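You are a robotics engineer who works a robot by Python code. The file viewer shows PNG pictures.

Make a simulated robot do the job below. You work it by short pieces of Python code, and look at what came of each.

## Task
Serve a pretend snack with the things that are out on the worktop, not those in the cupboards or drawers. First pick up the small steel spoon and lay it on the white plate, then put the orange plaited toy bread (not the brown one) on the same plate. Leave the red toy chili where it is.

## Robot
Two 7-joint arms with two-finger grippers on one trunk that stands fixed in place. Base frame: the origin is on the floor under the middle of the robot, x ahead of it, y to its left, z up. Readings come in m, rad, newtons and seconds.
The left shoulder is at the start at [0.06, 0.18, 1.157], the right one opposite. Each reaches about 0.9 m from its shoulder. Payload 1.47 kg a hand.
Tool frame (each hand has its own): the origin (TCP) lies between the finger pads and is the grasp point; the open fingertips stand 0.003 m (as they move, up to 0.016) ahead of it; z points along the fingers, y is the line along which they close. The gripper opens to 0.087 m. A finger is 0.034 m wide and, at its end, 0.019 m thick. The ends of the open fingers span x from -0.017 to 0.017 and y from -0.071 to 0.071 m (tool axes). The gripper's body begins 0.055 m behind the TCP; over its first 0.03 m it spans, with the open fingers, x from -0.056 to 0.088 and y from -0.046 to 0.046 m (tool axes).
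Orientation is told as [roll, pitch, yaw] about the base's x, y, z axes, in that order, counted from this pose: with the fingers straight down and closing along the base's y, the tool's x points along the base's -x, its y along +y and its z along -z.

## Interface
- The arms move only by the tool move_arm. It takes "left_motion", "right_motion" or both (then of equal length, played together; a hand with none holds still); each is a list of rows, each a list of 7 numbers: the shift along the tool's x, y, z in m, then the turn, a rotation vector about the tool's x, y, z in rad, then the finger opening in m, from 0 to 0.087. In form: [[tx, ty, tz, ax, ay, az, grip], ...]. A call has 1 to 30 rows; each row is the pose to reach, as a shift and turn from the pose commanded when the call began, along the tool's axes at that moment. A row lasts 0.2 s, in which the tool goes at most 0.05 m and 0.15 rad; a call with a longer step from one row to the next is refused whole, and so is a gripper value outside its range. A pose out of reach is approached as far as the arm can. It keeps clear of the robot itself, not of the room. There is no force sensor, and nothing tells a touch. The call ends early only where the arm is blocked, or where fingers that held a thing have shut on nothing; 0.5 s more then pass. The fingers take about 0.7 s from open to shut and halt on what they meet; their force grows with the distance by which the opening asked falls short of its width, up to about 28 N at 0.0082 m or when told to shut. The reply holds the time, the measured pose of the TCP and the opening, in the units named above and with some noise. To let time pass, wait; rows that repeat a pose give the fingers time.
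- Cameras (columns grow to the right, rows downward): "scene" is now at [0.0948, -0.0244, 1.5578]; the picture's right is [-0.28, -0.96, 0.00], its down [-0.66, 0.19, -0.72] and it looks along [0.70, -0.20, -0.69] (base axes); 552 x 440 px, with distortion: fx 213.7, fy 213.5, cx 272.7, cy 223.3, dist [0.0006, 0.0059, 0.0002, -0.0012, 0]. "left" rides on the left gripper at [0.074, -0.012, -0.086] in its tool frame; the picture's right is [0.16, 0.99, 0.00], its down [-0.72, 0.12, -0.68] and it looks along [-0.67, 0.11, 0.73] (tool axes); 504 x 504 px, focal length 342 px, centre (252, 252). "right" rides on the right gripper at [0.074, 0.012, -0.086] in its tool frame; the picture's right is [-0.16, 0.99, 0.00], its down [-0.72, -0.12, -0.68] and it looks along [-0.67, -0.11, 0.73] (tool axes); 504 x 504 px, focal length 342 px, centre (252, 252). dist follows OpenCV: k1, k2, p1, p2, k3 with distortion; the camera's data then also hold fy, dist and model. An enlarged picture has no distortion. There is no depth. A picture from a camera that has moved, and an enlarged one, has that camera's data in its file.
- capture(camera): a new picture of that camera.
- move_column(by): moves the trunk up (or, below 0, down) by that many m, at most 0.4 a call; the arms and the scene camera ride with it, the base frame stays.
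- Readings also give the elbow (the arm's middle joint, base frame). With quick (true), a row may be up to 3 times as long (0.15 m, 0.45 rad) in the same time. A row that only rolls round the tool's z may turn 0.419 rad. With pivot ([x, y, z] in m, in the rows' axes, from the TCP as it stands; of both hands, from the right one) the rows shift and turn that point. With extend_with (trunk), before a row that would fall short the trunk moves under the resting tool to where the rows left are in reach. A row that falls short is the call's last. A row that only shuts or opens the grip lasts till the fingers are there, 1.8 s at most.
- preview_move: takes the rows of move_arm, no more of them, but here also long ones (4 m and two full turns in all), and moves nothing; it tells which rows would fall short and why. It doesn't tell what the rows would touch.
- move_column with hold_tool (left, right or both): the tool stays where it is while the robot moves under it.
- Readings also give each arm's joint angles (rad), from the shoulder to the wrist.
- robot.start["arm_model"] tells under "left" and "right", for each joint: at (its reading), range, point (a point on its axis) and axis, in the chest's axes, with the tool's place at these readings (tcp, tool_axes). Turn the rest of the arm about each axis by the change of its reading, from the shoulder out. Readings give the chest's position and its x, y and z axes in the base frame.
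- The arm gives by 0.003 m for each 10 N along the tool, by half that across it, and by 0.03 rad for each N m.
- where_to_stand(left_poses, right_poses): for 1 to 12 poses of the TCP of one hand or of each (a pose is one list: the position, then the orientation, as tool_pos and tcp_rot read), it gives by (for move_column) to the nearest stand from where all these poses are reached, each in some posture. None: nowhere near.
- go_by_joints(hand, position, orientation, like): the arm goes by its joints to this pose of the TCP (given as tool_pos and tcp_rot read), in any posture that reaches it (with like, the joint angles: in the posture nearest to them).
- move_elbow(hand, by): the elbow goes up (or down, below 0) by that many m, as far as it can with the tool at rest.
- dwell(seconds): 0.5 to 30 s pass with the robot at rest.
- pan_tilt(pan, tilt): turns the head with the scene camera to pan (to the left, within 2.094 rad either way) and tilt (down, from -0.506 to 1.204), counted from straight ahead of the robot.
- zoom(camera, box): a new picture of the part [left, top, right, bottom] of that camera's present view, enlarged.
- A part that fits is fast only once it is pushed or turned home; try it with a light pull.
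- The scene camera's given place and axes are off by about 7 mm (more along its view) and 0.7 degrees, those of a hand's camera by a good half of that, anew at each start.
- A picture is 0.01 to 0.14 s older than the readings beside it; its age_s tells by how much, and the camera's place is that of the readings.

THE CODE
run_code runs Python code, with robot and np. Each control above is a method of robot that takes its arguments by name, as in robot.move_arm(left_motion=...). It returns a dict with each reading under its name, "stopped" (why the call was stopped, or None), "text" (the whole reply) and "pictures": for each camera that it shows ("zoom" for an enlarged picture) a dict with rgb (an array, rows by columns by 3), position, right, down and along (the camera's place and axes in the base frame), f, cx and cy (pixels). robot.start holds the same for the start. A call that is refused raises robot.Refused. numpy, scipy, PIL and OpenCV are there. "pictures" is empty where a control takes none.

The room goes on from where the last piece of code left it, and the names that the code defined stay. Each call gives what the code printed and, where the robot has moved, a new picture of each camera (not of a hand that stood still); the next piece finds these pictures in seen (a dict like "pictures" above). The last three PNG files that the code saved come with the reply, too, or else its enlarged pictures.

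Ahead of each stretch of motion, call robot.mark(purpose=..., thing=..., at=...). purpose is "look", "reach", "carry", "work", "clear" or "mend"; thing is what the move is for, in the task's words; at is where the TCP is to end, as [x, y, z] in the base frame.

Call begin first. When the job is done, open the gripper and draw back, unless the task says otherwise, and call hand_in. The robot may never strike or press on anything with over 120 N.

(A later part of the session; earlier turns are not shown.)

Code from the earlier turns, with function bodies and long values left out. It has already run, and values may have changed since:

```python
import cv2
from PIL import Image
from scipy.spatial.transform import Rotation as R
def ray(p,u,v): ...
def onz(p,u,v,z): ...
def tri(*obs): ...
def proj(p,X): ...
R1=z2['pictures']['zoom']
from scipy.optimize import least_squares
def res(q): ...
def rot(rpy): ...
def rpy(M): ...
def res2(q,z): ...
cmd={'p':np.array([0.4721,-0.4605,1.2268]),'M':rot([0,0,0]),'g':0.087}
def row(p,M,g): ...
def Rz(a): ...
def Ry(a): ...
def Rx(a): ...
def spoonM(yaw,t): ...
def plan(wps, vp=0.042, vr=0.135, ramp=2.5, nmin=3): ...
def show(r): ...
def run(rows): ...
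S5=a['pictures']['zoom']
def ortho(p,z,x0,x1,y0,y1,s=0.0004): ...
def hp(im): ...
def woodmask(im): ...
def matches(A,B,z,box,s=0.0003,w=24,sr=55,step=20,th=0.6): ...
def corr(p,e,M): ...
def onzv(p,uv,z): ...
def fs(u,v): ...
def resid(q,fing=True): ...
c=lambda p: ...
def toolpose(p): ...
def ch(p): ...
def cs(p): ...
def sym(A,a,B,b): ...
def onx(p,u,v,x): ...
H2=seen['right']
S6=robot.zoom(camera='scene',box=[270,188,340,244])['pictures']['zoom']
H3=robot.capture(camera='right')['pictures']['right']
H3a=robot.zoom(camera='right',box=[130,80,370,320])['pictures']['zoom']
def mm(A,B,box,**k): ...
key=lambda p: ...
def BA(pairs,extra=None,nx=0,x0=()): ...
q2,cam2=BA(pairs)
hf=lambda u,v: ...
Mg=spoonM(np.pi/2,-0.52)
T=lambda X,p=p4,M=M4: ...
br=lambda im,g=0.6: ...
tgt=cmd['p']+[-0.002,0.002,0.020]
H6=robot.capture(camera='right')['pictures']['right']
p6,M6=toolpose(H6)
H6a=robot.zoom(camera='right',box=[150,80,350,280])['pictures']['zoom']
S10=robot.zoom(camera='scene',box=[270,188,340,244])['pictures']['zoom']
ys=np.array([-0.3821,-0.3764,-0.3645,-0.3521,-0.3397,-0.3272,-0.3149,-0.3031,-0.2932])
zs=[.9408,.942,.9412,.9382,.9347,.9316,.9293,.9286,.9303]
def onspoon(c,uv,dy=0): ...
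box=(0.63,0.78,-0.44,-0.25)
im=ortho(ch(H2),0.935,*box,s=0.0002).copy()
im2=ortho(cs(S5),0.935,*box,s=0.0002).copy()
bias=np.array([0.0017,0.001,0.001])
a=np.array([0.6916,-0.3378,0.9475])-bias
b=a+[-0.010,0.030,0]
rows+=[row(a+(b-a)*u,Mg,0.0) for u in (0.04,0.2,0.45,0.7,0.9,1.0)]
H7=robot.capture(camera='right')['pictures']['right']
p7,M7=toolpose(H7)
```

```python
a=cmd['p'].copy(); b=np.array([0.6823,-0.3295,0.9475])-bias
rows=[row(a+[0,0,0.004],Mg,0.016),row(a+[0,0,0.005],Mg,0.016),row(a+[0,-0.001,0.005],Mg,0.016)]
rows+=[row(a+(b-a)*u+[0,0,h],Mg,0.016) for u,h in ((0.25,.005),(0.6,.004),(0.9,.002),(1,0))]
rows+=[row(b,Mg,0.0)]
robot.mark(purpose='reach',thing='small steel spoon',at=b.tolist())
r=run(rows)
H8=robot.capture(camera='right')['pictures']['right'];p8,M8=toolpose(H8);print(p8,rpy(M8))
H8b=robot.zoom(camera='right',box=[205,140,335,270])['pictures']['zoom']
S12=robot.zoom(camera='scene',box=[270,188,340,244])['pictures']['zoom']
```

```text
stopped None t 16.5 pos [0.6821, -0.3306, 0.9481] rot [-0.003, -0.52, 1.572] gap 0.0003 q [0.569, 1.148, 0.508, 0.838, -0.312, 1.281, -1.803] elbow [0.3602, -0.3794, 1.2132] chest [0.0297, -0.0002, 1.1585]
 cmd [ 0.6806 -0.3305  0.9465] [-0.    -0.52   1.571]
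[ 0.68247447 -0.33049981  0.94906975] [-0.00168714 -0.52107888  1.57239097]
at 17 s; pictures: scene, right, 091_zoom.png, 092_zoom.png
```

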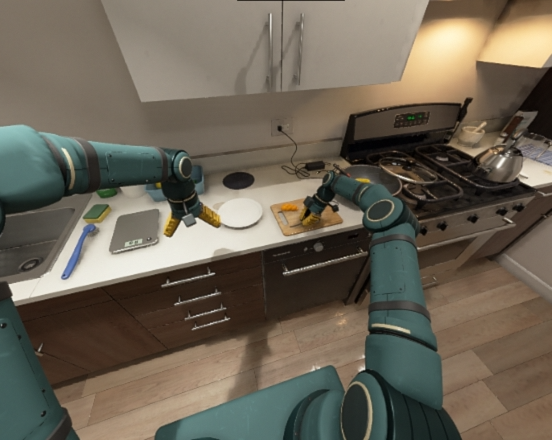

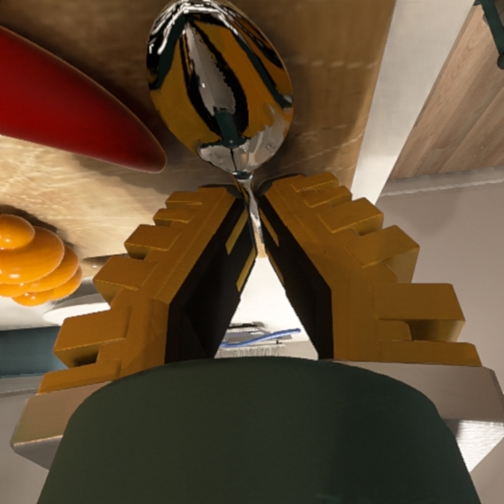

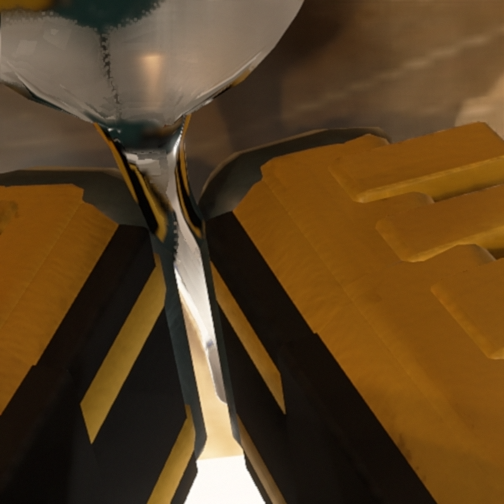

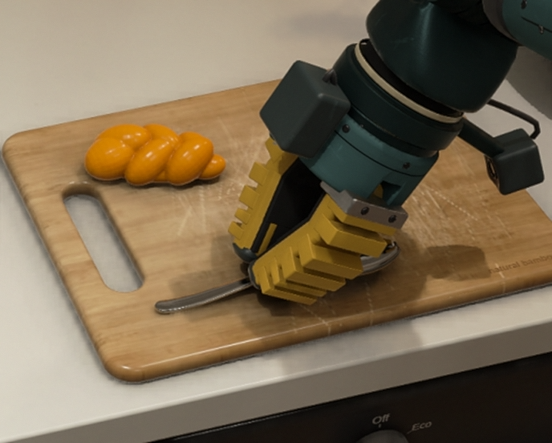

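```python
a=robot.capture(camera='right');print(a['text']);H9=a['pictures']['right']
H9b=robot.zoom(camera='right',box=[205,140,335,270])['pictures']['zoom']
S13=robot.zoom(camera='scene',box=[270,188,340,244])['pictures']['zoom']
Image.fromarray(np.hstack([H8['rgb'],seen['right']['rgb'],H9['rgb']])).save('a.png')
Image.fromarray(br(np.hstack([H8b['rgb'],H9b['rgb']]))).resize((1512,756),Image.BICUBIC).save('f.png')
Image.fromarray(np.hstack([S12['rgb'],S13['rgb']])).save('b.png')
```

```text
taken
at 17 s; pictures: a.png, f.png, b.png
```

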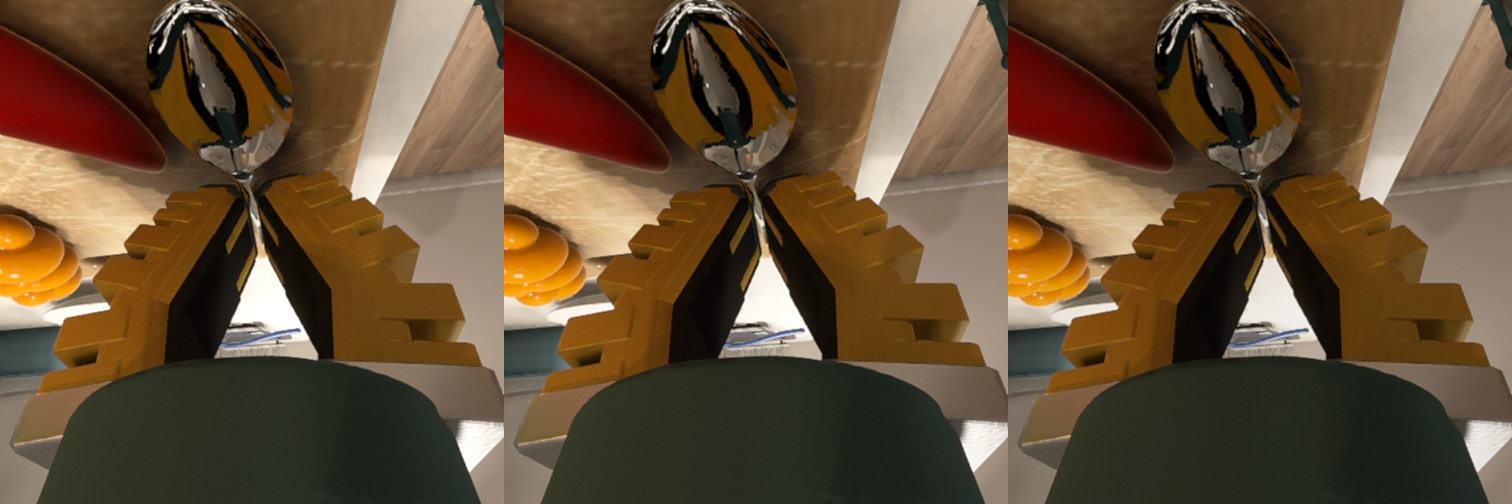

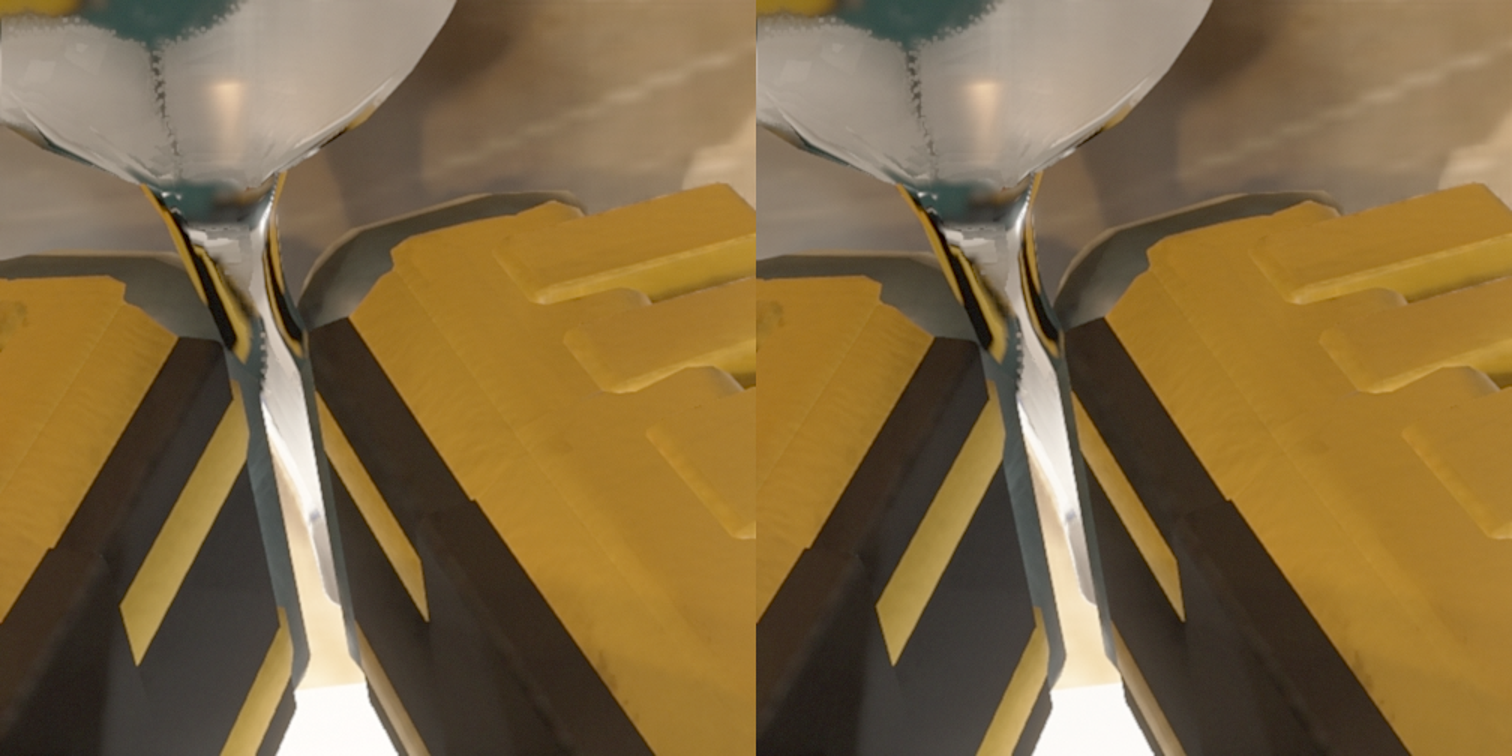

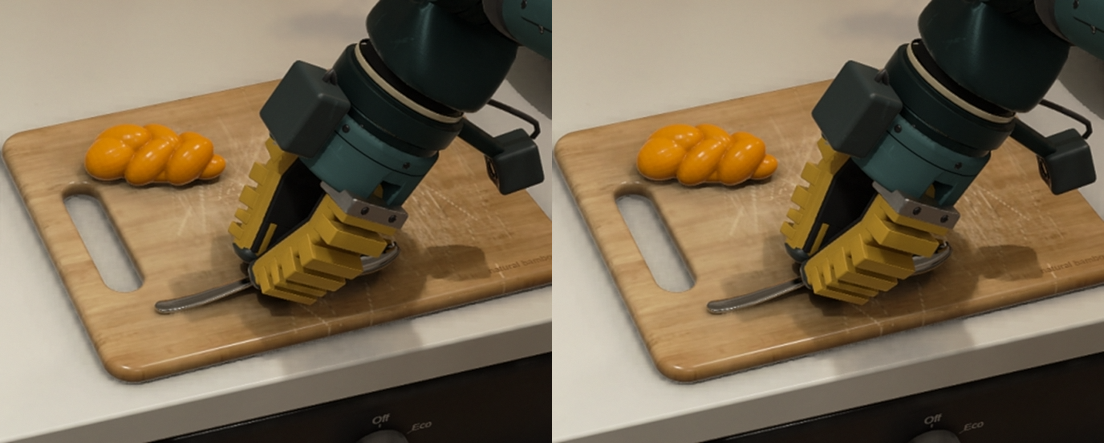

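```python
robot.mark(purpose='carry',thing='small steel spoon',at=[0.833,-0.041,0.942])
r=run(plan([(cmd['p']+[0,0.003,0.03],Mg,0.0)],vp=0.013,ramp=1.5))
H10=robot.capture(camera='right')['pictures']['right'];p10,M10=toolpose(H10);print(p10)
H10b=robot.zoom(camera='right',box=[205,140,335,270])['pictures']['zoom']
S14=robot.zoom(camera='scene',box=[270,188,340,244])['pictures']['zoom']
def ncc(a,b):
    a=a.astype(float).ravel();b=b.astype(float).ravel();return np.corrcoef(a,b)[0,1]
k=ncc(H10['rgb'][40:190,190:275],H9['rgb'][40:190,190:275]);print('same',k)
if k>0.75:
    Mp=spoonM(0.0,-0.52)
    rows=plan([([0.715,-0.25,1.005],spoonM(1.2,-0.52),0),([0.805,-0.09,1.0],spoonM(0.25,-0.52),0),([0.833,-0.041,0.972],Mp,0)],vp=0.032,vr=0.12)
    pv=robot.preview_move(right_motion=rows)['text'];print(len(rows),pv)
    if 'fall short' not in pv:
        r=run(rows)
        S15=robot.zoom(camera='scene',box=[200,170,280,234])['pictures']['zoom']
```

```text
stopped stopped in row 3 (right hand): the held thing left the tool; the commanded pose is now the measured one t 17.4 pos [0.6812, -0.329, 0.9677] rot [-0.001, -0.52, 1.572] gap 0.0003 q [0.562, 1.115, 0.511, 0.853, -0.305, 1.299, -1.787] elbow [0.3575, -0.3796, 1.2222] chest [0.0297, -0.0, 1.1585]
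 cmd [ 0.6806 -0.3275  0.9765] [-0.    -0.52   1.571]
[ 0.68312981 -0.32709426  0.96887779]
same 0.31398901436880067
at 17 s; pictures: scene, right, 099_zoom.png, 100_zoom.png
```

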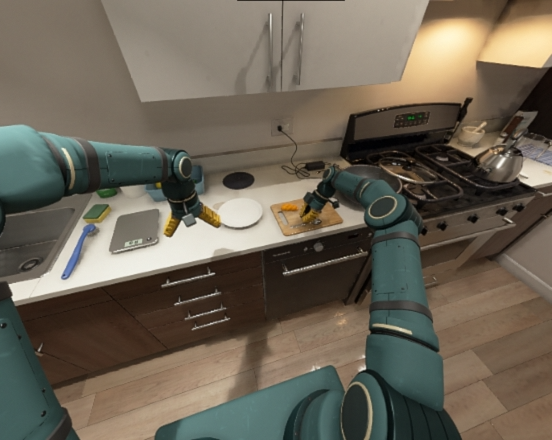

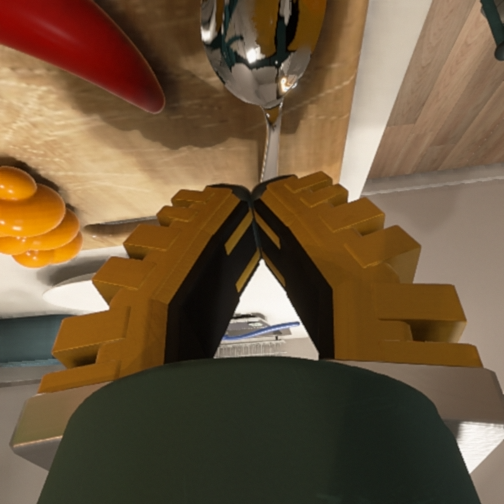

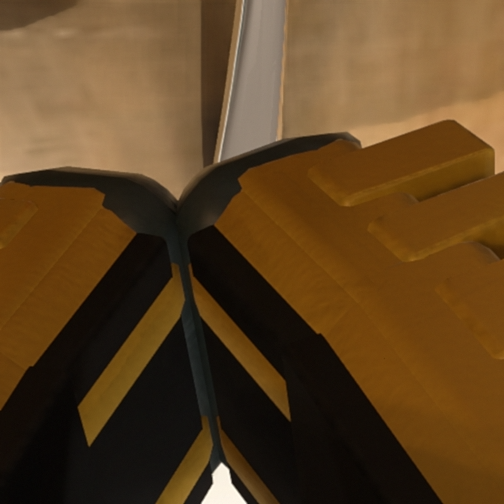

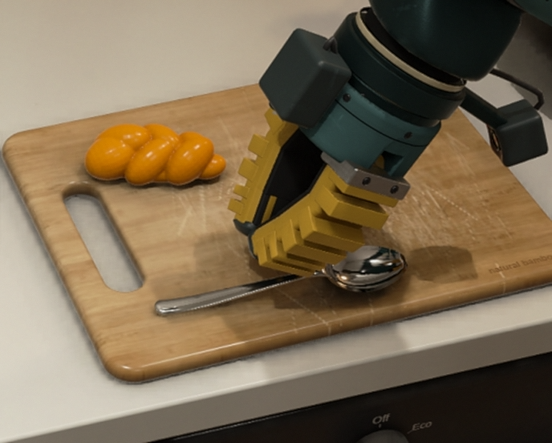

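```python
cmd['p']=np.array([0.6812,-0.3285,0.9678]);cmd['M']=rot([-0.0005,-0.52,1.5715])
print(rpy(M10))
print('neck',tri((ch(H10),273,112),(cs(S14),322,272)),onz(ch(H10),273,112,0.940))
print('end',onz(cs(S14),155,308,.930),'tip',onz(cs(S14),407,263,.9375))
print('ref end',onz(cs(S6),200,285,.930),'ref tip',onz(cs(S6),440,231,.9375))
for uv in ((262,0),(252,130)): print(onspoon(ch(H10b),uv,0.029))
# rim from the picture with the whole bowl
rim8=[(148,45),(150,85),(165,120),(195,155),(225,172),(262,167),(285,138),(293,100),(283,62),(255,27),(222,3),(165,8)]
for z in (0.935,0.937,0.939,0.941):
    P=onzv(ch(H9),rim8,z);print(z,P[:,0].min().round(4),P[:,0].max().round(4),np.ptp(P[:,0]).round(4),P[:,1].min().round(4),P[:,1].max().round(4))
def grid(p,z,box,s=0.0002):
    k=ortho(p,z,*box,s=s).copy()
    for x in np.arange(np.ceil(box[0]*50)/50,box[1],0.02): i=int((box[1]-x)/s);cv2.line(k,(0,i),(3000,i),(0,0,255),1);cv2.putText(k,'%.2f'%x,(0,i),0,.5,(0,0,255),2)
    for y in np.arange(np.ceil(box[2]*50)/50,box[3],0.02): j=int((box[3]-y)/s);cv2.line(k,(j,0),(j,3000),(0,0,255),1);cv2.putText(k,'%.2f'%y,(j,20),0,.5,(0,0,255),2)
    return k
box=(0.64,0.73,-0.41,-0.32)
Image.fromarray(np.vstack([np.hstack([grid(ch(H10),0.938,box),grid(cs(S14),0.938,box)]),np.hstack([grid(ch(H9),0.938,box),grid(ch(R1),0.938,(0.64,0.73,-0.44,-0.35))])[:, :900]])[:,:900]).save('o1.png') if False else None
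ims=[grid(ch(H10),0.938,box),grid(cs(S14),0.938,box),grid(ch(H9),0.938,box),grid(ch(R1),0.938,(0.64,0.73,-0.44,-0.35))]
Image.fromarray(np.hstack([i[:449,:449] for i in ims])).save('o1.png')
```

```text
[ 5.88648293e-04 -5.20441490e-01  1.57378322e+00]
neck (array([ 0.6732, -0.3514,  0.9402]), [0.0001, 0.0001]) [ 0.67326587 -0.35108095  0.94      ]
end [ 0.68240806 -0.26100511  0.93      ] tip [ 0.66900122 -0.39946366  0.9375    ]
ref end [ 0.69199403 -0.29010099  0.93      ] ref tip [ 0.68715243 -0.42804237  0.9375    ]
[ 0.6744 -0.3399  0.9415]
[ 0.6776 -0.3048  0.9332]
0.935 0.6678 0.6965 0.0287 -0.4 -0.3503
0.937 0.668 0.6956 0.0276 -0.4015 -0.3537
0.939 0.6681 0.6946 0.0265 -0.4029 -0.357
0.941 0.6683 0.6937 0.0254 -0.4044 -0.3604
at 17 s; pictures: o1.png
```

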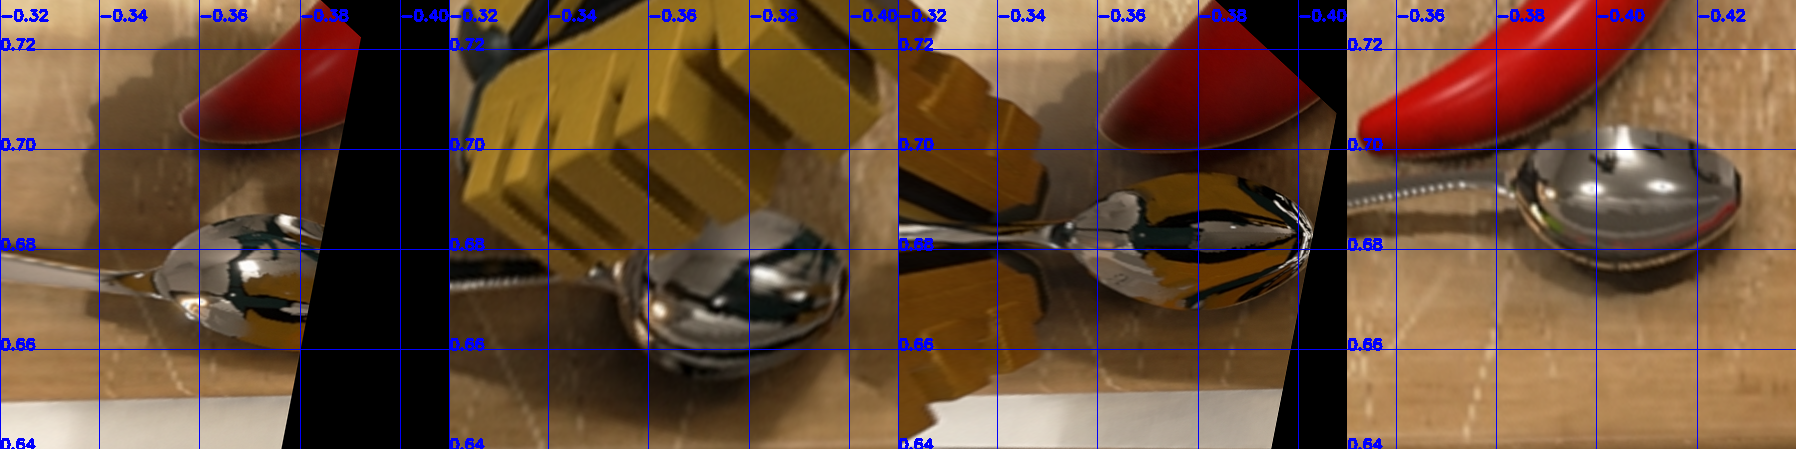

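```python
H11=robot.capture(camera='right')['pictures']['right'];print(toolpose(H11)[0])
H11a=robot.zoom(camera='right',box=[160,0,360,200])['pictures']['zoom']
S15=robot.zoom(camera='scene',box=[270,188,340,244])['pictures']['zoom']
```

```text
[ 0.68312981 -0.32709426  0.96887779]
at 17 s; pictures: 103_zoom.png, 104_zoom.png
```

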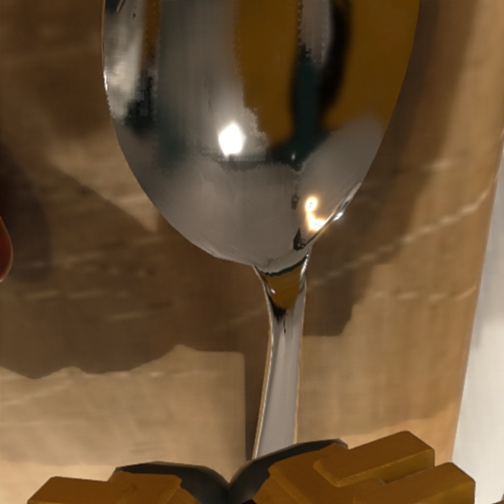

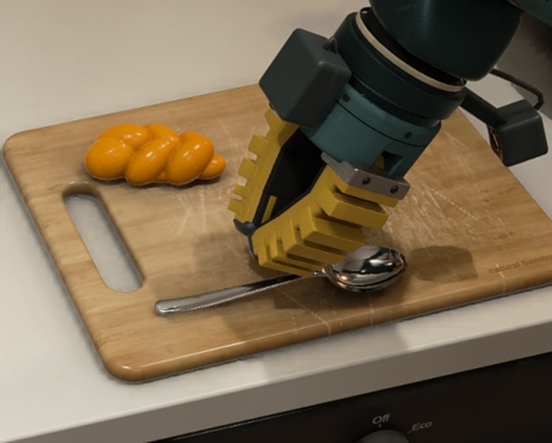

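```python
bias=np.array([0.0019,0.001,0.001])
Mg=spoonM(1.492,-0.52)
a=np.array([0.6774,-0.3085,0.9475])-bias; b=a+[0.009,0.046,0]
rows=plan([(a+[0,-0.001,0.009],Mg,0.0),(a,Mg,0.0)],vp=0.010,ramp=2)
rows+=[row(a+(b-a)*u,Mg,0.0) for u in (0.03,0.15,0.35,0.57,0.78,0.93,1.0)]
robot.mark(purpose='mend',thing='small steel spoon',at=b.tolist())
r=run(rows)
H12=robot.capture(camera='right')['pictures']['right'];p12,M12=toolpose(H12);print(p12,rpy(M12))
H12a=robot.zoom(camera='right',box=[150,80,350,280])['pictures']['zoom']
S16=robot.zoom(camera='scene',box=[260,188,330,244])['pictures']['zoom']
```

```text
stopped None t 20.1 pos [0.6838, -0.2651, 0.9477] rot [-0.003, -0.518, 1.496] gap 0.0003 q [0.518, 1.087, 0.494, 1.044, -0.295, 1.087, -1.632] elbow [0.3632, -0.3705, 1.2371] chest [0.0294, -0.0003, 1.1585]
 cmd [ 0.6845 -0.2635  0.9465] [ 0.    -0.52   1.492]
[ 0.68756409 -0.26240874  0.94920522] [-0.00423375 -0.51835146  1.49364031]
at 20 s; pictures: scene, right, 107_zoom.png, 108_zoom.png
```

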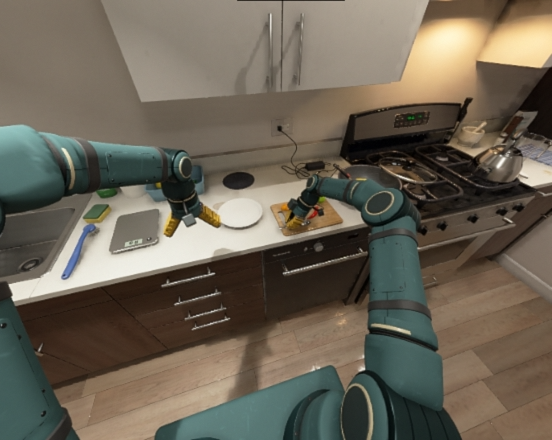

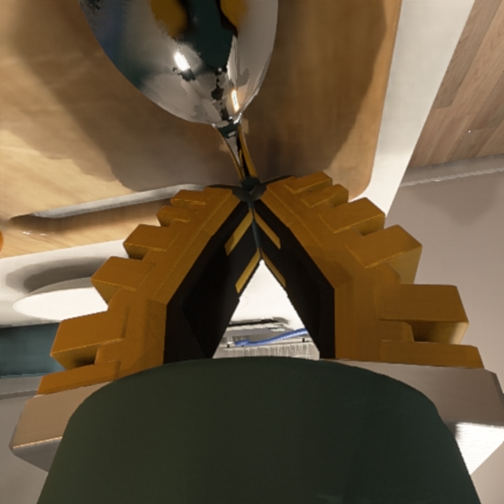

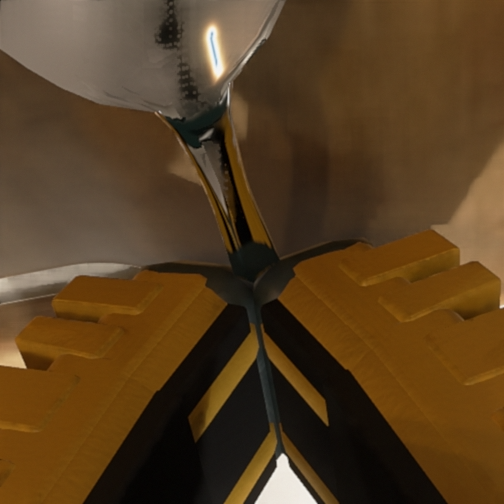

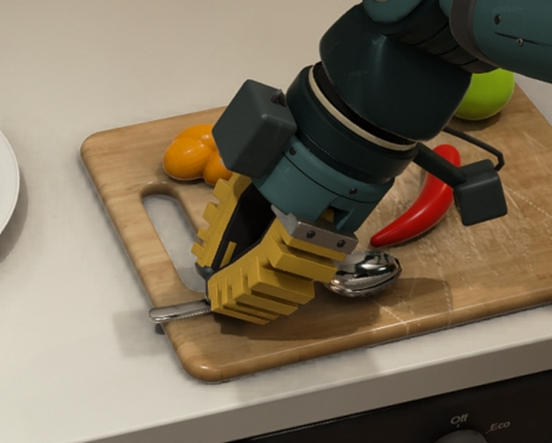

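```python
print('neck',onz(ch(H12),228,124,0.940),'bowl',onz(ch(H12),80,0,.938),onz(ch(H12),277,0,.938))
print('end',onz(cs(S16),149,315,.930),'tip',onz(cs(S16),401,268,.9375),'chili',onz(cs(S16),370,242,.931))
Mg=spoonM(1.50,-0.18)
b=np.array([0.6838,-0.3295,0.9475])-bias
a=cmd['p'].copy()
rows=plan([(a+[0,-0.001,0.014],spoonM(1.493,-0.49),0.02),(a+[-0.002,-0.045,0.022],spoonM(1.497,-0.28),0.044),(b,Mg,0.044)],vp=0.018,vr=0.1,ramp=2)
print(np.round(rows,3))
robot.mark(purpose='reach',thing='small steel spoon',at=(b-[0,0,0.004]).tolist())
r=run(rows)
H13=robot.capture(camera='right')['pictures']['right'];p13,M13=toolpose(H13);print(p13,rpy(M13))
H13a=robot.zoom(camera='right',box=[140,100,370,330])['pictures']['zoom']
S17=robot.zoom(camera='scene',box=[260,188,330,244])['pictures']['zoom']
```

```text
neck [ 0.68340001 -0.30892849  0.94      ] bowl [ 0.69627464 -0.33815976  0.938     ] [ 0.6694048  -0.33071004  0.938     ]
end [ 0.69011029 -0.21672839  0.93      ] tip [ 0.67824488 -0.35463222  0.9375    ] chili [ 0.70856952 -0.3502728   0.931     ]
[[-0.003 -0.    -0.005 -0.     0.009 -0.     0.009]
 [-0.004 -0.    -0.019 -0.001  0.056 -0.001  0.026]
 [ 0.007 -0.001 -0.032 -0.001  0.133 -0.003  0.037]
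 [ 0.022 -0.001 -0.04  -0.002  0.211 -0.004  0.043]
 [ 0.039 -0.002 -0.041 -0.002  0.282 -0.006  0.044]
 [ 0.053 -0.002 -0.036 -0.003  0.326 -0.007  0.044]
 [ 0.058 -0.003 -0.033 -0.003  0.34  -0.008  0.044]]
stopped None t 22.0 pos [0.6824, -0.3298, 0.9451] rot [-0.003, -0.179, 1.5] gap 0.0444 q [0.433, 1.033, 0.312, 1.028, -0.487, 1.089, -1.553] elbow [0.3651, -0.3522, 1.2583] chest [0.0299, -0.0001, 1.1585]
 cmd [ 0.6819 -0.3305  0.9465] [-0.   -0.18  1.5 ]
[ 0.682974   -0.32878017  0.94539189] [-0.0033024  -0.18016785  1.50021348]
at 22 s; pictures: scene, right, 112_zoom.png, 113_zoom.png
```

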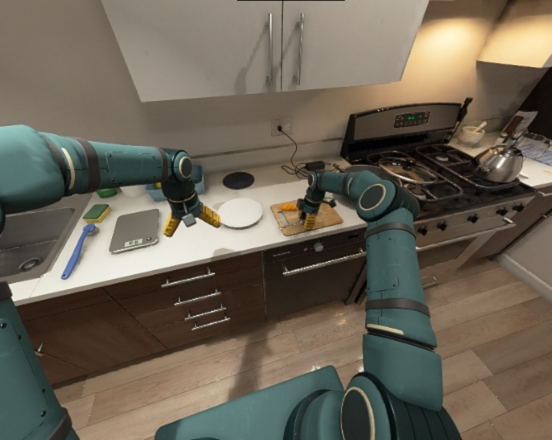

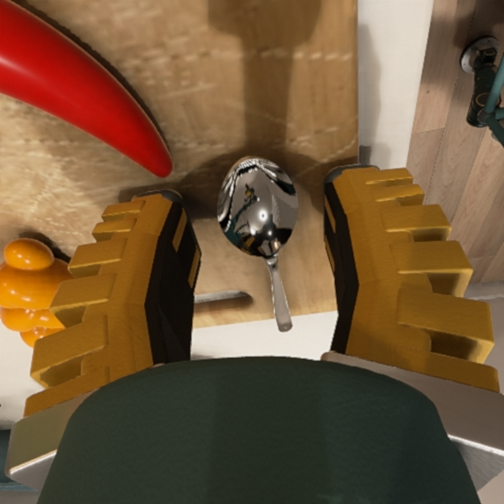

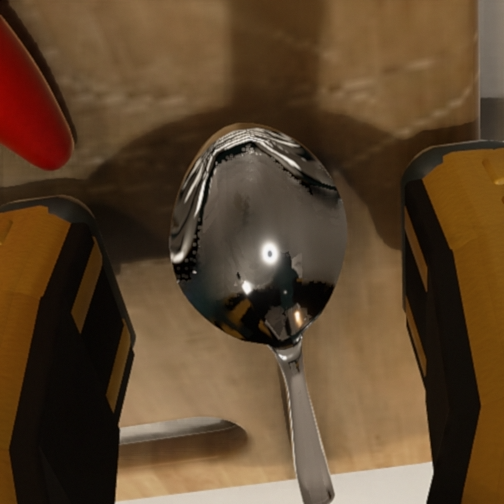

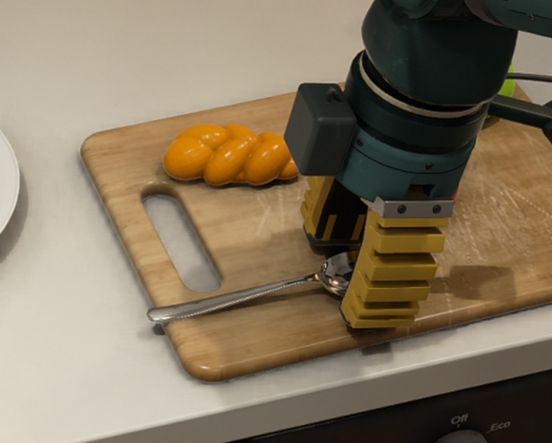

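```python
rim13=[(250,127),(215,136),(190,165),(174,205),(169,245),(178,285),(205,318),(240,340),(265,346),(305,331),(328,300),(343,260),(347,222),(338,187),(315,154),(283,134)]
P=onzv(ch(H9),rim8+[(190,-2),(243,176)],0.938)-[0.6814,-0.378,0.938]
o=np.argsort(P[:,1]);print(P[o].round(4).tolist())
ang=np.arctan2(np.abs(P[:,0]),P[:,1]);rad=np.hypot(P[:,0],P[:,1])
B=lambda a:np.stack([np.cos(k*a) for k in range(5)],-1)
co=np.linalg.lstsq(B(ang),1/rad**2,rcond=None)[0]
def rimres(q,c,pts):
    Rm=Rz(q[2])@Ry(q[3]);C=np.array([q[0],q[1],q[4]]);o=[]
    for uv in pts:
        a,d=ray(c,*uv);a=Rm.T@(a-C);d=Rm.T@d;X=a-d*a[2]/d[2]
        o.append(np.hypot(X[0],X[1])-(B(np.arctan2(abs(X[0]),X[1]))@co)**-.5)
    return np.array(o)
print('end',onz(ch(H13),285,330,.930),'neck',onz(ch(H13a),287,345,.940),'tip',onz(ch(H13a),250,127,.938))
for yaw in (-0.06,-0.08,-0.10):
    s=least_squares(lambda q:rimres([q[0],q[1],yaw,q[2],q[3]],ch(H13a),rim13),[.683,-.333,0,.938]);print(yaw,s.x.round(4),s.fun.std().round(5),(M13.T@(s.x[[0,1,3]]-p13)).round(4))
Image.fromarray(np.hstack([grid(ch(H13a),0.938,(0.64,0.73,-0.37,-0.28))[:449,:449],grid(cs(S16),0.938,(0.64,0.73,-0.37,-0.28))[:449,:449],grid(cs(S5),0.938,(0.65,0.74,-0.443,-0.353))[:449,:449]])).save('o1.png')
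```

```text
[[0.0006, -0.0249, 0.0], [0.0046, -0.0242, 0.0], [-0.0037, -0.0233, 0.0], [0.0095, -0.019, 0.0], [-0.0079, -0.0187, 0.0], [-0.0118, -0.0111, 0.0], [0.0127, -0.011, 0.0], [0.0137, -0.0013, 0.0], [-0.0133, -0.0012, 0.0], [-0.0111, 0.0111, 0.0], [0.0115, 0.0127, 0.0], [0.006, 0.0226, 0.0], [-0.0043, 0.0226, 0.0], [0.0015, 0.026, 0.0]]
end [ 0.68959484 -0.21579488  0.93      ] neck [ 0.68172634 -0.30858746  0.94      ] tip [ 0.67789603 -0.35484692  0.938     ]
-0.06 [ 0.6817 -0.3295 -0.221   0.9367] 0.0004 [0.0024 0.0013 0.0084]
-0.08 [ 0.6817 -0.3296 -0.1833  0.9368] 0.00037 [0.0025 0.0012 0.0083]
-0.1 [ 0.6818 -0.3297 -0.1445  0.9369] 0.00036 [0.0025 0.0011 0.0082]
at 22 s; pictures: o1.png
```

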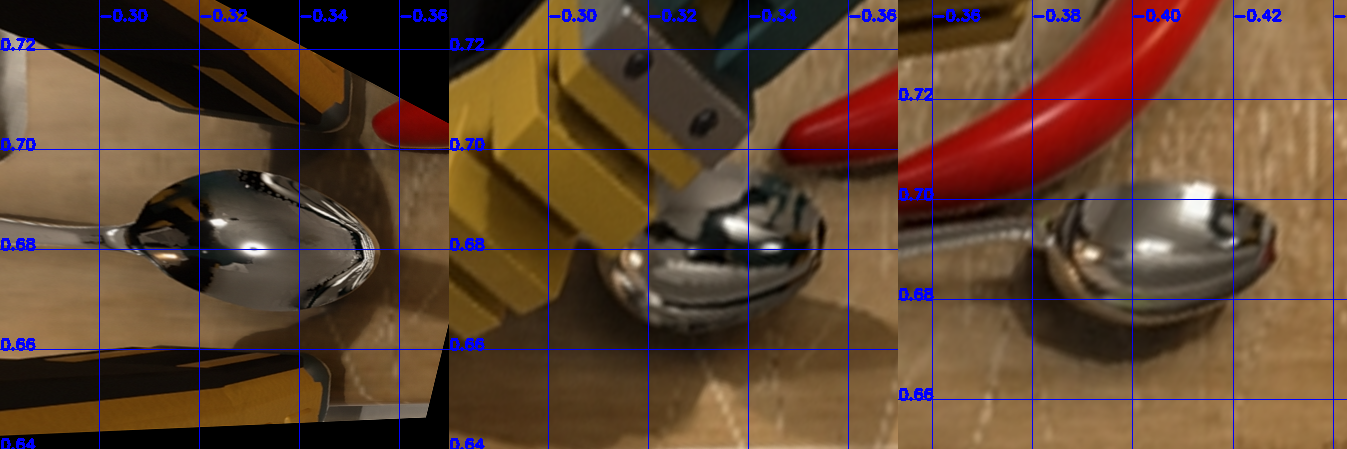

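```python
Mg=spoonM(1.50,-0.13)
b=np.array([0.6821,-0.3285,0.9410]);a=cmd['p'].copy()
rows=[row(a+(b-a)*0.6,spoonM(1.5,-0.15),0.040),row(b,Mg,0.036),row(b,Mg,0.021)]
robot.mark(purpose='reach',thing='small steel spoon',at=b.tolist())
r=run(rows)
H14=robot.capture(camera='right')['pictures']['right'];p14,M14=toolpose(H14);print(p14,rpy(M14))
H14a=robot.zoom(camera='right',box=[140,100,370,330])['pictures']['zoom']
S18=robot.zoom(camera='scene',box=[260,188,330,244])['pictures']['zoom']
```

```text
stopped None t 23.4 pos [0.6808, -0.3284, 0.9417] rot [0.001, -0.126, 1.5] gap 0.0224 q [0.401, 1.033, 0.279, 1.04, -0.52, 1.075, -1.515] elbow [0.369, -0.3453, 1.2615] chest [0.0297, -0.0001, 1.1585]
 cmd [ 0.6821 -0.3285  0.941 ] [ 0.   -0.13  1.5 ]
[ 0.68345234 -0.32748903  0.94176551] [-2.21977229e-04 -1.26970224e-01  1.49879078e+00]
at 23 s; pictures: scene, right, 117_zoom.png, 118_zoom.png
```

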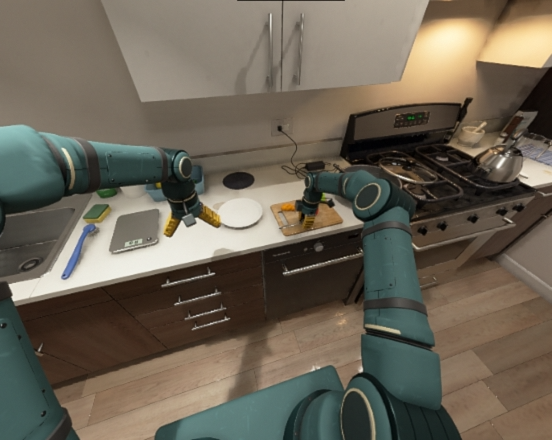

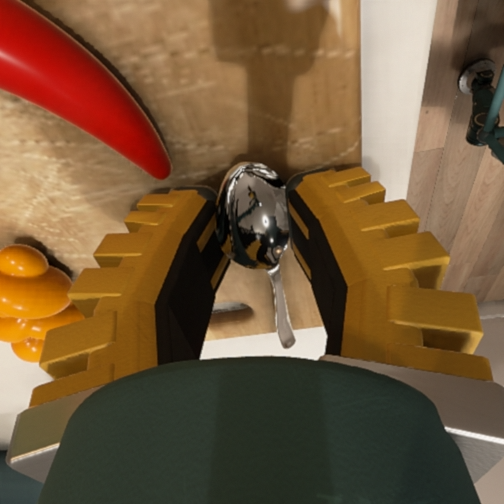

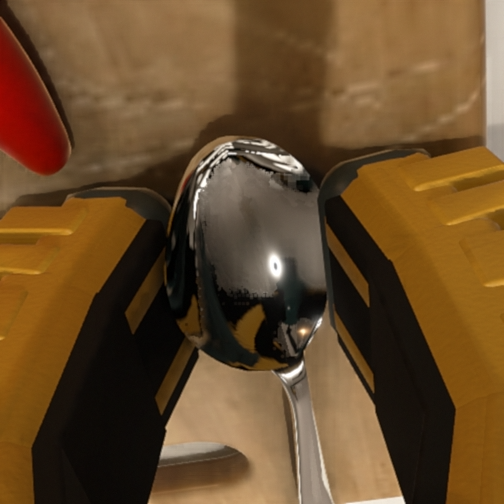

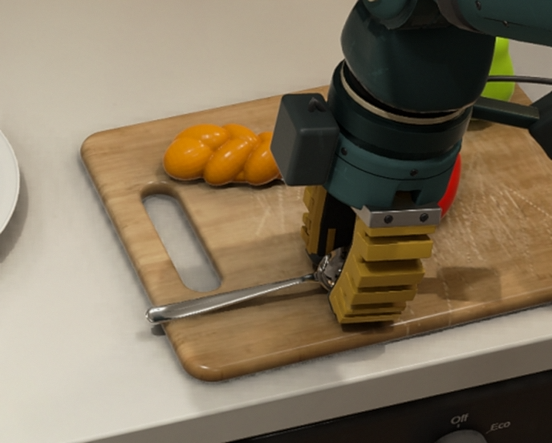

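```python
H15=robot.zoom(camera='right',box=[190,150,320,280])['pictures']['zoom']
Image.fromarray(br(H15['rgb'],0.55)).resize((1008,1008),Image.BICUBIC).save('f.png')
S19=robot.zoom(camera='scene',box=[272,205,312,237])['pictures']['zoom']
Image.fromarray(br(S19['rgb'],0.7)).save('b.png')
rim14=[(235,140),(208,155),(190,190),(174,235),(166,275),(175,320),(205,354),(245,369),(275,370),(305,353),(322,322),(315,180),(290,154),(262,141)]
print('end',onz(ch(H14),290,348,.930),'neck',onz(ch(H14a),289,368,.940),'tip',onz(ch(H14a),240,140,.938))
for yaw in (-0.04,-0.07,-0.10):
    s=least_squares(lambda q:rimres([q[0],q[1],yaw,q[2],q[3]],ch(H14a),rim14),[.683,-.333,0,.938]);print(yaw,s.x.round(4),s.fun.std().round(5),(M14.T@(s.x[[0,1,3]]-p14)).round(4))
```

```text
end [ 0.68851174 -0.20997864  0.93      ] neck [ 0.6821594  -0.30704258  0.94      ] tip [ 0.67967218 -0.35381512  0.938     ]
-0.04 [ 0.6829 -0.3277 -0.4264  0.9366] 0.00071 [0.0009 0.0005 0.0051]
-0.07 [ 0.683  -0.328  -0.3643  0.937 ] 0.00069 [0.0011 0.0005 0.0047]
-0.1 [ 0.683  -0.3282 -0.2974  0.9373] 0.00071 [0.0013 0.0004 0.0044]
at 23 s; pictures: f.png, b.png
```

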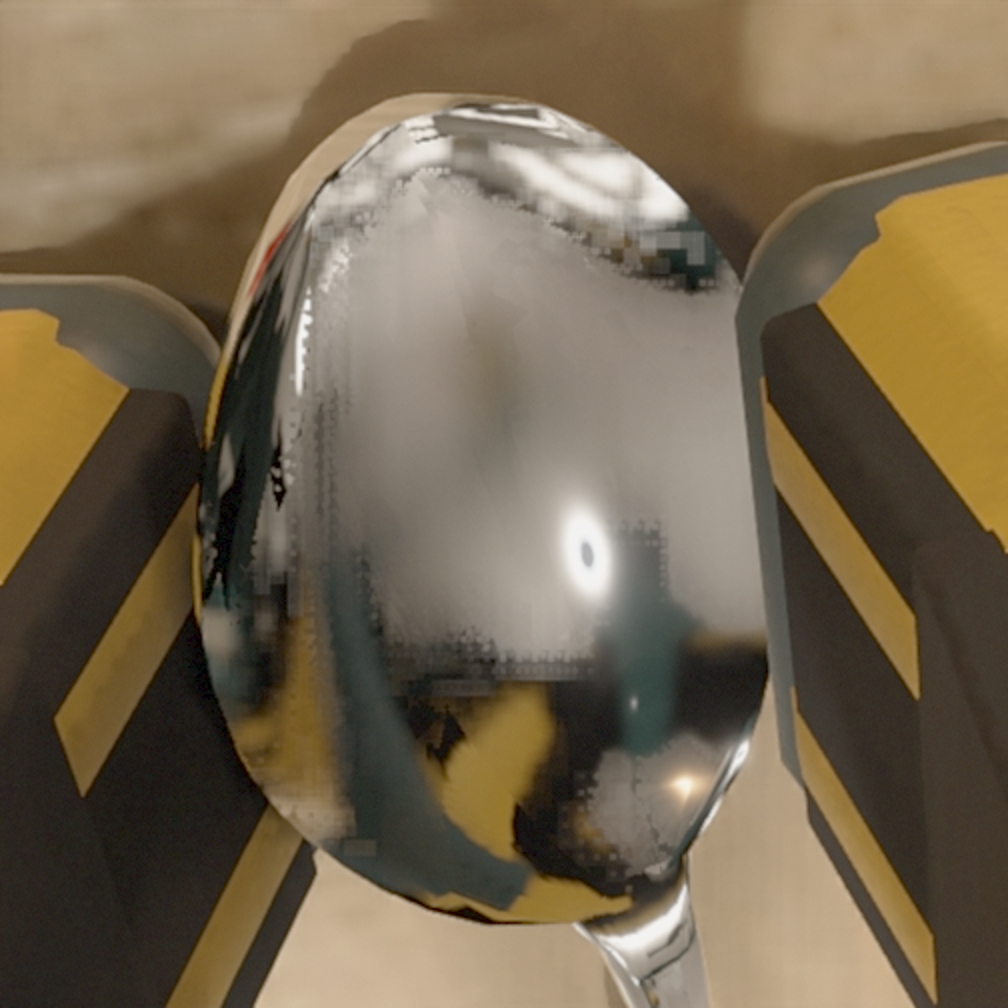

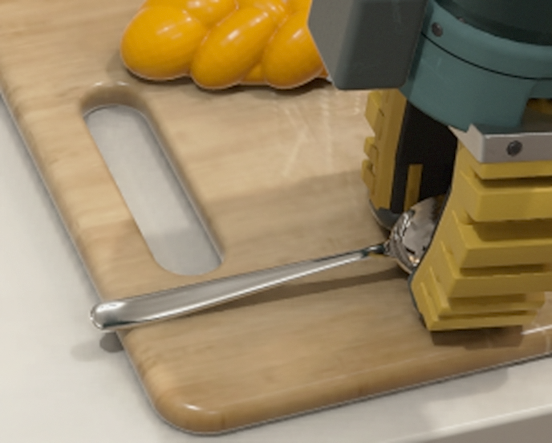

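```python
a=cmd['p'].copy()
rows=[row(a,Mg,0.017),row(a+[0,0,0.0005],Mg,0.013),row(a+[0,0,0.001],Mg,0.009),row(a+[0,0,0.001],Mg,0.0)]
robot.mark(purpose='reach',thing='small steel spoon',at=a.tolist())
r=run(rows)
H16=robot.capture(camera='right')['pictures']['right'];p16,M16=toolpose(H16);print(p16,rpy(M16))
H16a=robot.zoom(camera='right',box=[175,140,335,300])['pictures']['zoom']
Image.fromarray(br(H16a['rgb'],0.55)).resize((1008,1008),Image.BICUBIC).save('f.png')
S20=robot.zoom(camera='scene',box=[272,205,312,237])['pictures']['zoom']
Image.fromarray(br(S20['rgb'],0.7)).save('b.png')
```

```text
stopped None t 29.8 pos [0.681, -0.3286, 0.9414] rot [0.0, -0.132, 1.499] gap 0.0032 q [0.405, 1.035, 0.283, 1.037, -0.517, 1.077, -1.52] elbow [0.369, -0.3453, 1.2615] chest [0.0299, -0.0002, 1.1585]
 cmd [ 0.6821 -0.3285  0.942 ] [ 0.   -0.13  1.5 ]
[ 0.68475819 -0.32635703  0.94146703] [ 1.61830506e-04 -1.32957951e-01  1.49752217e+00]
at 30 s; pictures: scene, right, f.png, b.png
```

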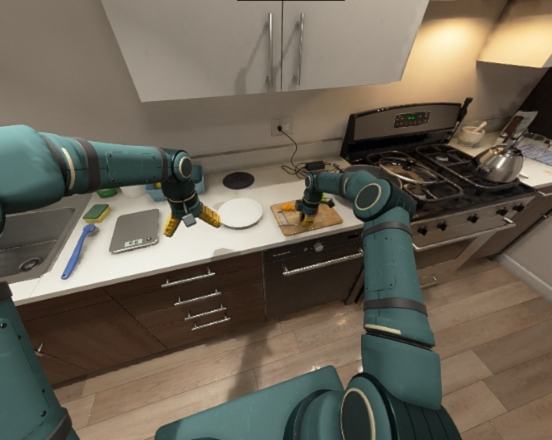

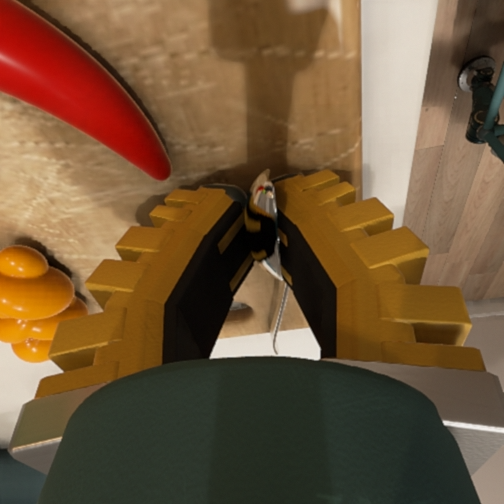

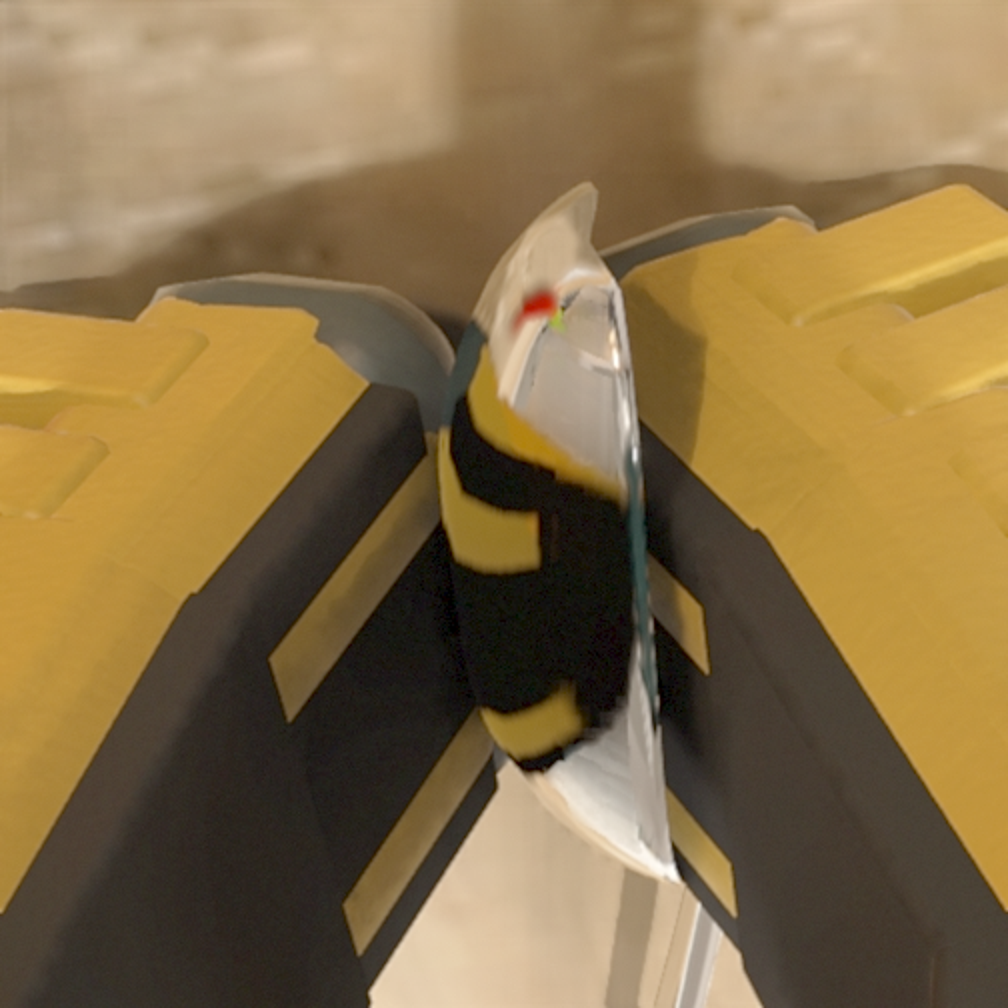

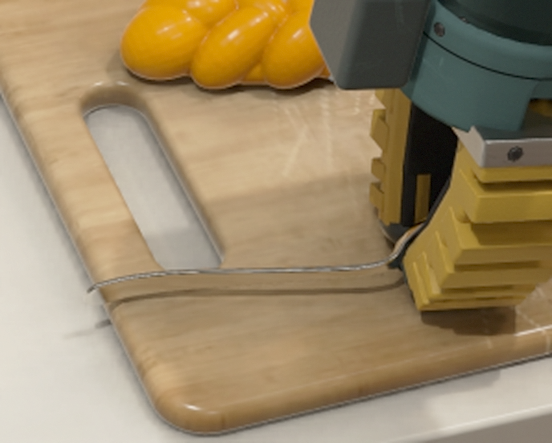

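```python
robot.mark(purpose='carry',thing='small steel spoon',at=[0.79,-0.04,0.94])
r=run(plan([(cmd['p']+[0,0.004,0.028],Mg,0.0)],vp=0.011,ramp=1.5))
H17=robot.capture(camera='right')['pictures']['right'];p17,M17=toolpose(H17);print(p17)
H17a=robot.zoom(camera='right',box=[150,150,370,370])['pictures']['zoom']
S21=robot.zoom(camera='scene',box=[260,188,330,244])['pictures']['zoom']
```

```text
stopped None t 30.9 pos [0.683, -0.3258, 0.9693] rot [0.0, -0.132, 1.499] gap 0.0032 q [0.391, 0.991, 0.288, 1.049, -0.506, 1.114, -1.511] elbow [0.3656, -0.3436, 1.2774] chest [0.0298, -0.0001, 1.1585]
 cmd [ 0.6821 -0.3245  0.97  ] [ 0.   -0.13  1.5 ]
[ 0.68387948 -0.32458097  0.97091096]
at 31 s; pictures: scene, right, 129_zoom.png, 130_zoom.png
```

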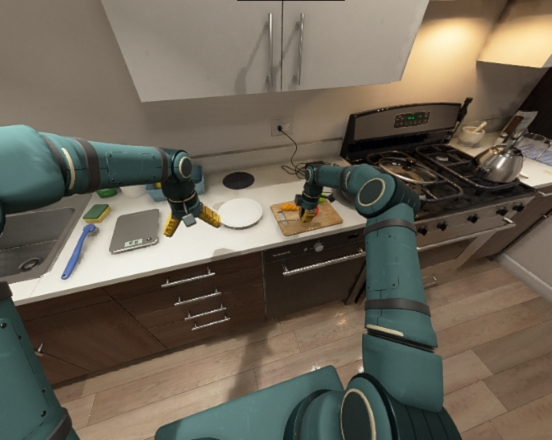

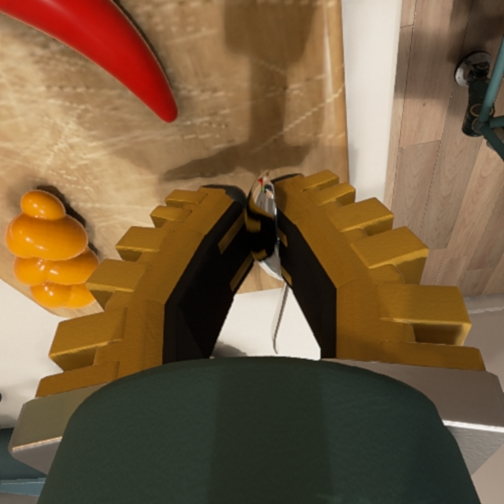

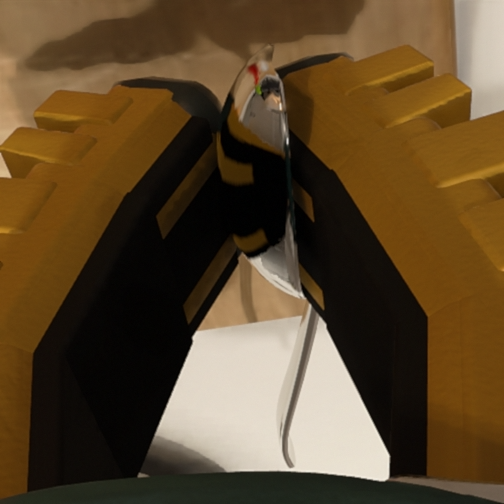

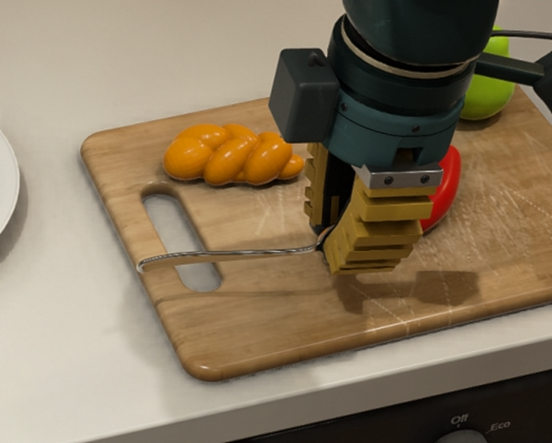

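```python
e=tri((ch(H17a),291,466),(cs(S21),139,269));Et=M17.T@(e[0]-p17);print(e,Et.round(4))
def placeM(yaw,t,rho): return Rz(yaw)@Rx(rho)@spoonM(0,t)
Mp=placeM(0.05,-0.22,0.33);print('end rel',(Mp@Et).round(4),'rim',(Mp@[0,0.004,0.0145]).round(4),'finger',(Mp@[0.013,-0.018,0.0145]).round(4))
hov=np.array([0.790,-0.030,0.972])
rows=plan([([0.70,-0.27,1.0],placeM(1.35,-0.14,0.03),0),([0.77,-0.085,1.0],placeM(0.3,-0.22,0.27),0),(hov,Mp,0)],vp=0.032,vr=0.12)
print(robot.preview_move(right_motion=rows+[row(hov+[dx,0,-0.03],Mp,0) for dx in (0,.005,.01,.015,.02,.03)])['text'])
for w in rows:
    p=cmd['p']+cmd['M']@w[:3];M=cmd['M']@R.from_rotvec(w[3:6]).as_matrix();print(p.round(3),(p+M@Et).round(3))
pv=robot.preview_move(right_motion=rows)['text'];print(len(rows),pv)
if 'fall short' not in pv and (Mp@Et)[2]>-0.025:
    robot.mark(purpose='carry',thing='small steel spoon',at=[0.79,-0.03,0.945])
    r=run(rows)
    H18=robot.capture(camera='right')['pictures']['right'];p18,M18=toolpose(H18);print(p18)
    S22=robot.zoom(camera='scene',box=[200,172,280,236])['pictures']['zoom']
```

```text
(array([ 0.6952, -0.2115,  0.9626]), [0.0019, 0.0019]) [-0.1115 -0.0032  0.0231]
end rel [0.1139 0.0021 0.0007] rim [ 0.0027  0.0085 -0.0121] finger [-0.0089 -0.012  -0.0219]
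right hand would fall short: row 19, 20, 21, 22 (row 19: the arm is stretched; short by 0.004 m and 0.0 rad; no clear posture reaches the last pose from here; it does with the tool turned by [0.017, -0.489, -0.175] rad about the base axes; with extend_with the robot looks for a place from which the rows are in reach)
[ 0.684 -0.318  0.974] [ 0.697 -0.205  0.966]
[ 0.69  -0.301  0.986] [ 0.707 -0.189  0.978]
[ 0.698 -0.275  0.999] [ 0.724 -0.164  0.991]
[ 0.708 -0.247  1.003] [ 0.746 -0.14   0.996]
[ 0.716 -0.224  1.005] [ 0.766 -0.121  1.   ]
[ 0.724 -0.204  1.006] [ 0.784 -0.108  1.002]
[ 0.731 -0.186  1.006] [ 0.801 -0.097  1.004]
[ 0.737 -0.169  1.006] [ 0.817 -0.088  1.005]
[ 0.744 -0.153  1.006] [ 0.832 -0.081  1.006]
[ 0.75  -0.136  1.005] [ 0.846 -0.075  1.005]
[ 0.757 -0.118  1.003] [ 0.859 -0.068  1.004]
[ 0.765 -0.099  1.002] [ 0.872 -0.061  1.003]
[ 0.773 -0.078  0.999] [ 0.883 -0.052  0.999]
[ 0.781 -0.054  0.987] [ 0.894 -0.04   0.988]
[ 0.787 -0.037  0.976] [ 0.901 -0.031  0.977]
[ 0.79  -0.03   0.972] [ 0.904 -0.028  0.973]
16 every row is in reach
stopped None t 34.6 pos [0.7881, -0.0312, 0.9716] rot [0.337, -0.207, -0.019] gap 0.0032 q [-0.084, 1.368, 0.115, 0.536, -0.166, 1.042, 0.113] elbow [0.419, -0.162, 1.2051] chest [0.03, -0.0003, 1.1585]
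 cmd [ 0.79  -0.03   0.972] [ 0.338 -0.208 -0.022]
[ 0.79026131 -0.03051961  0.97342656]
at 35 s; pictures: scene, right, 136_zoom.png
```

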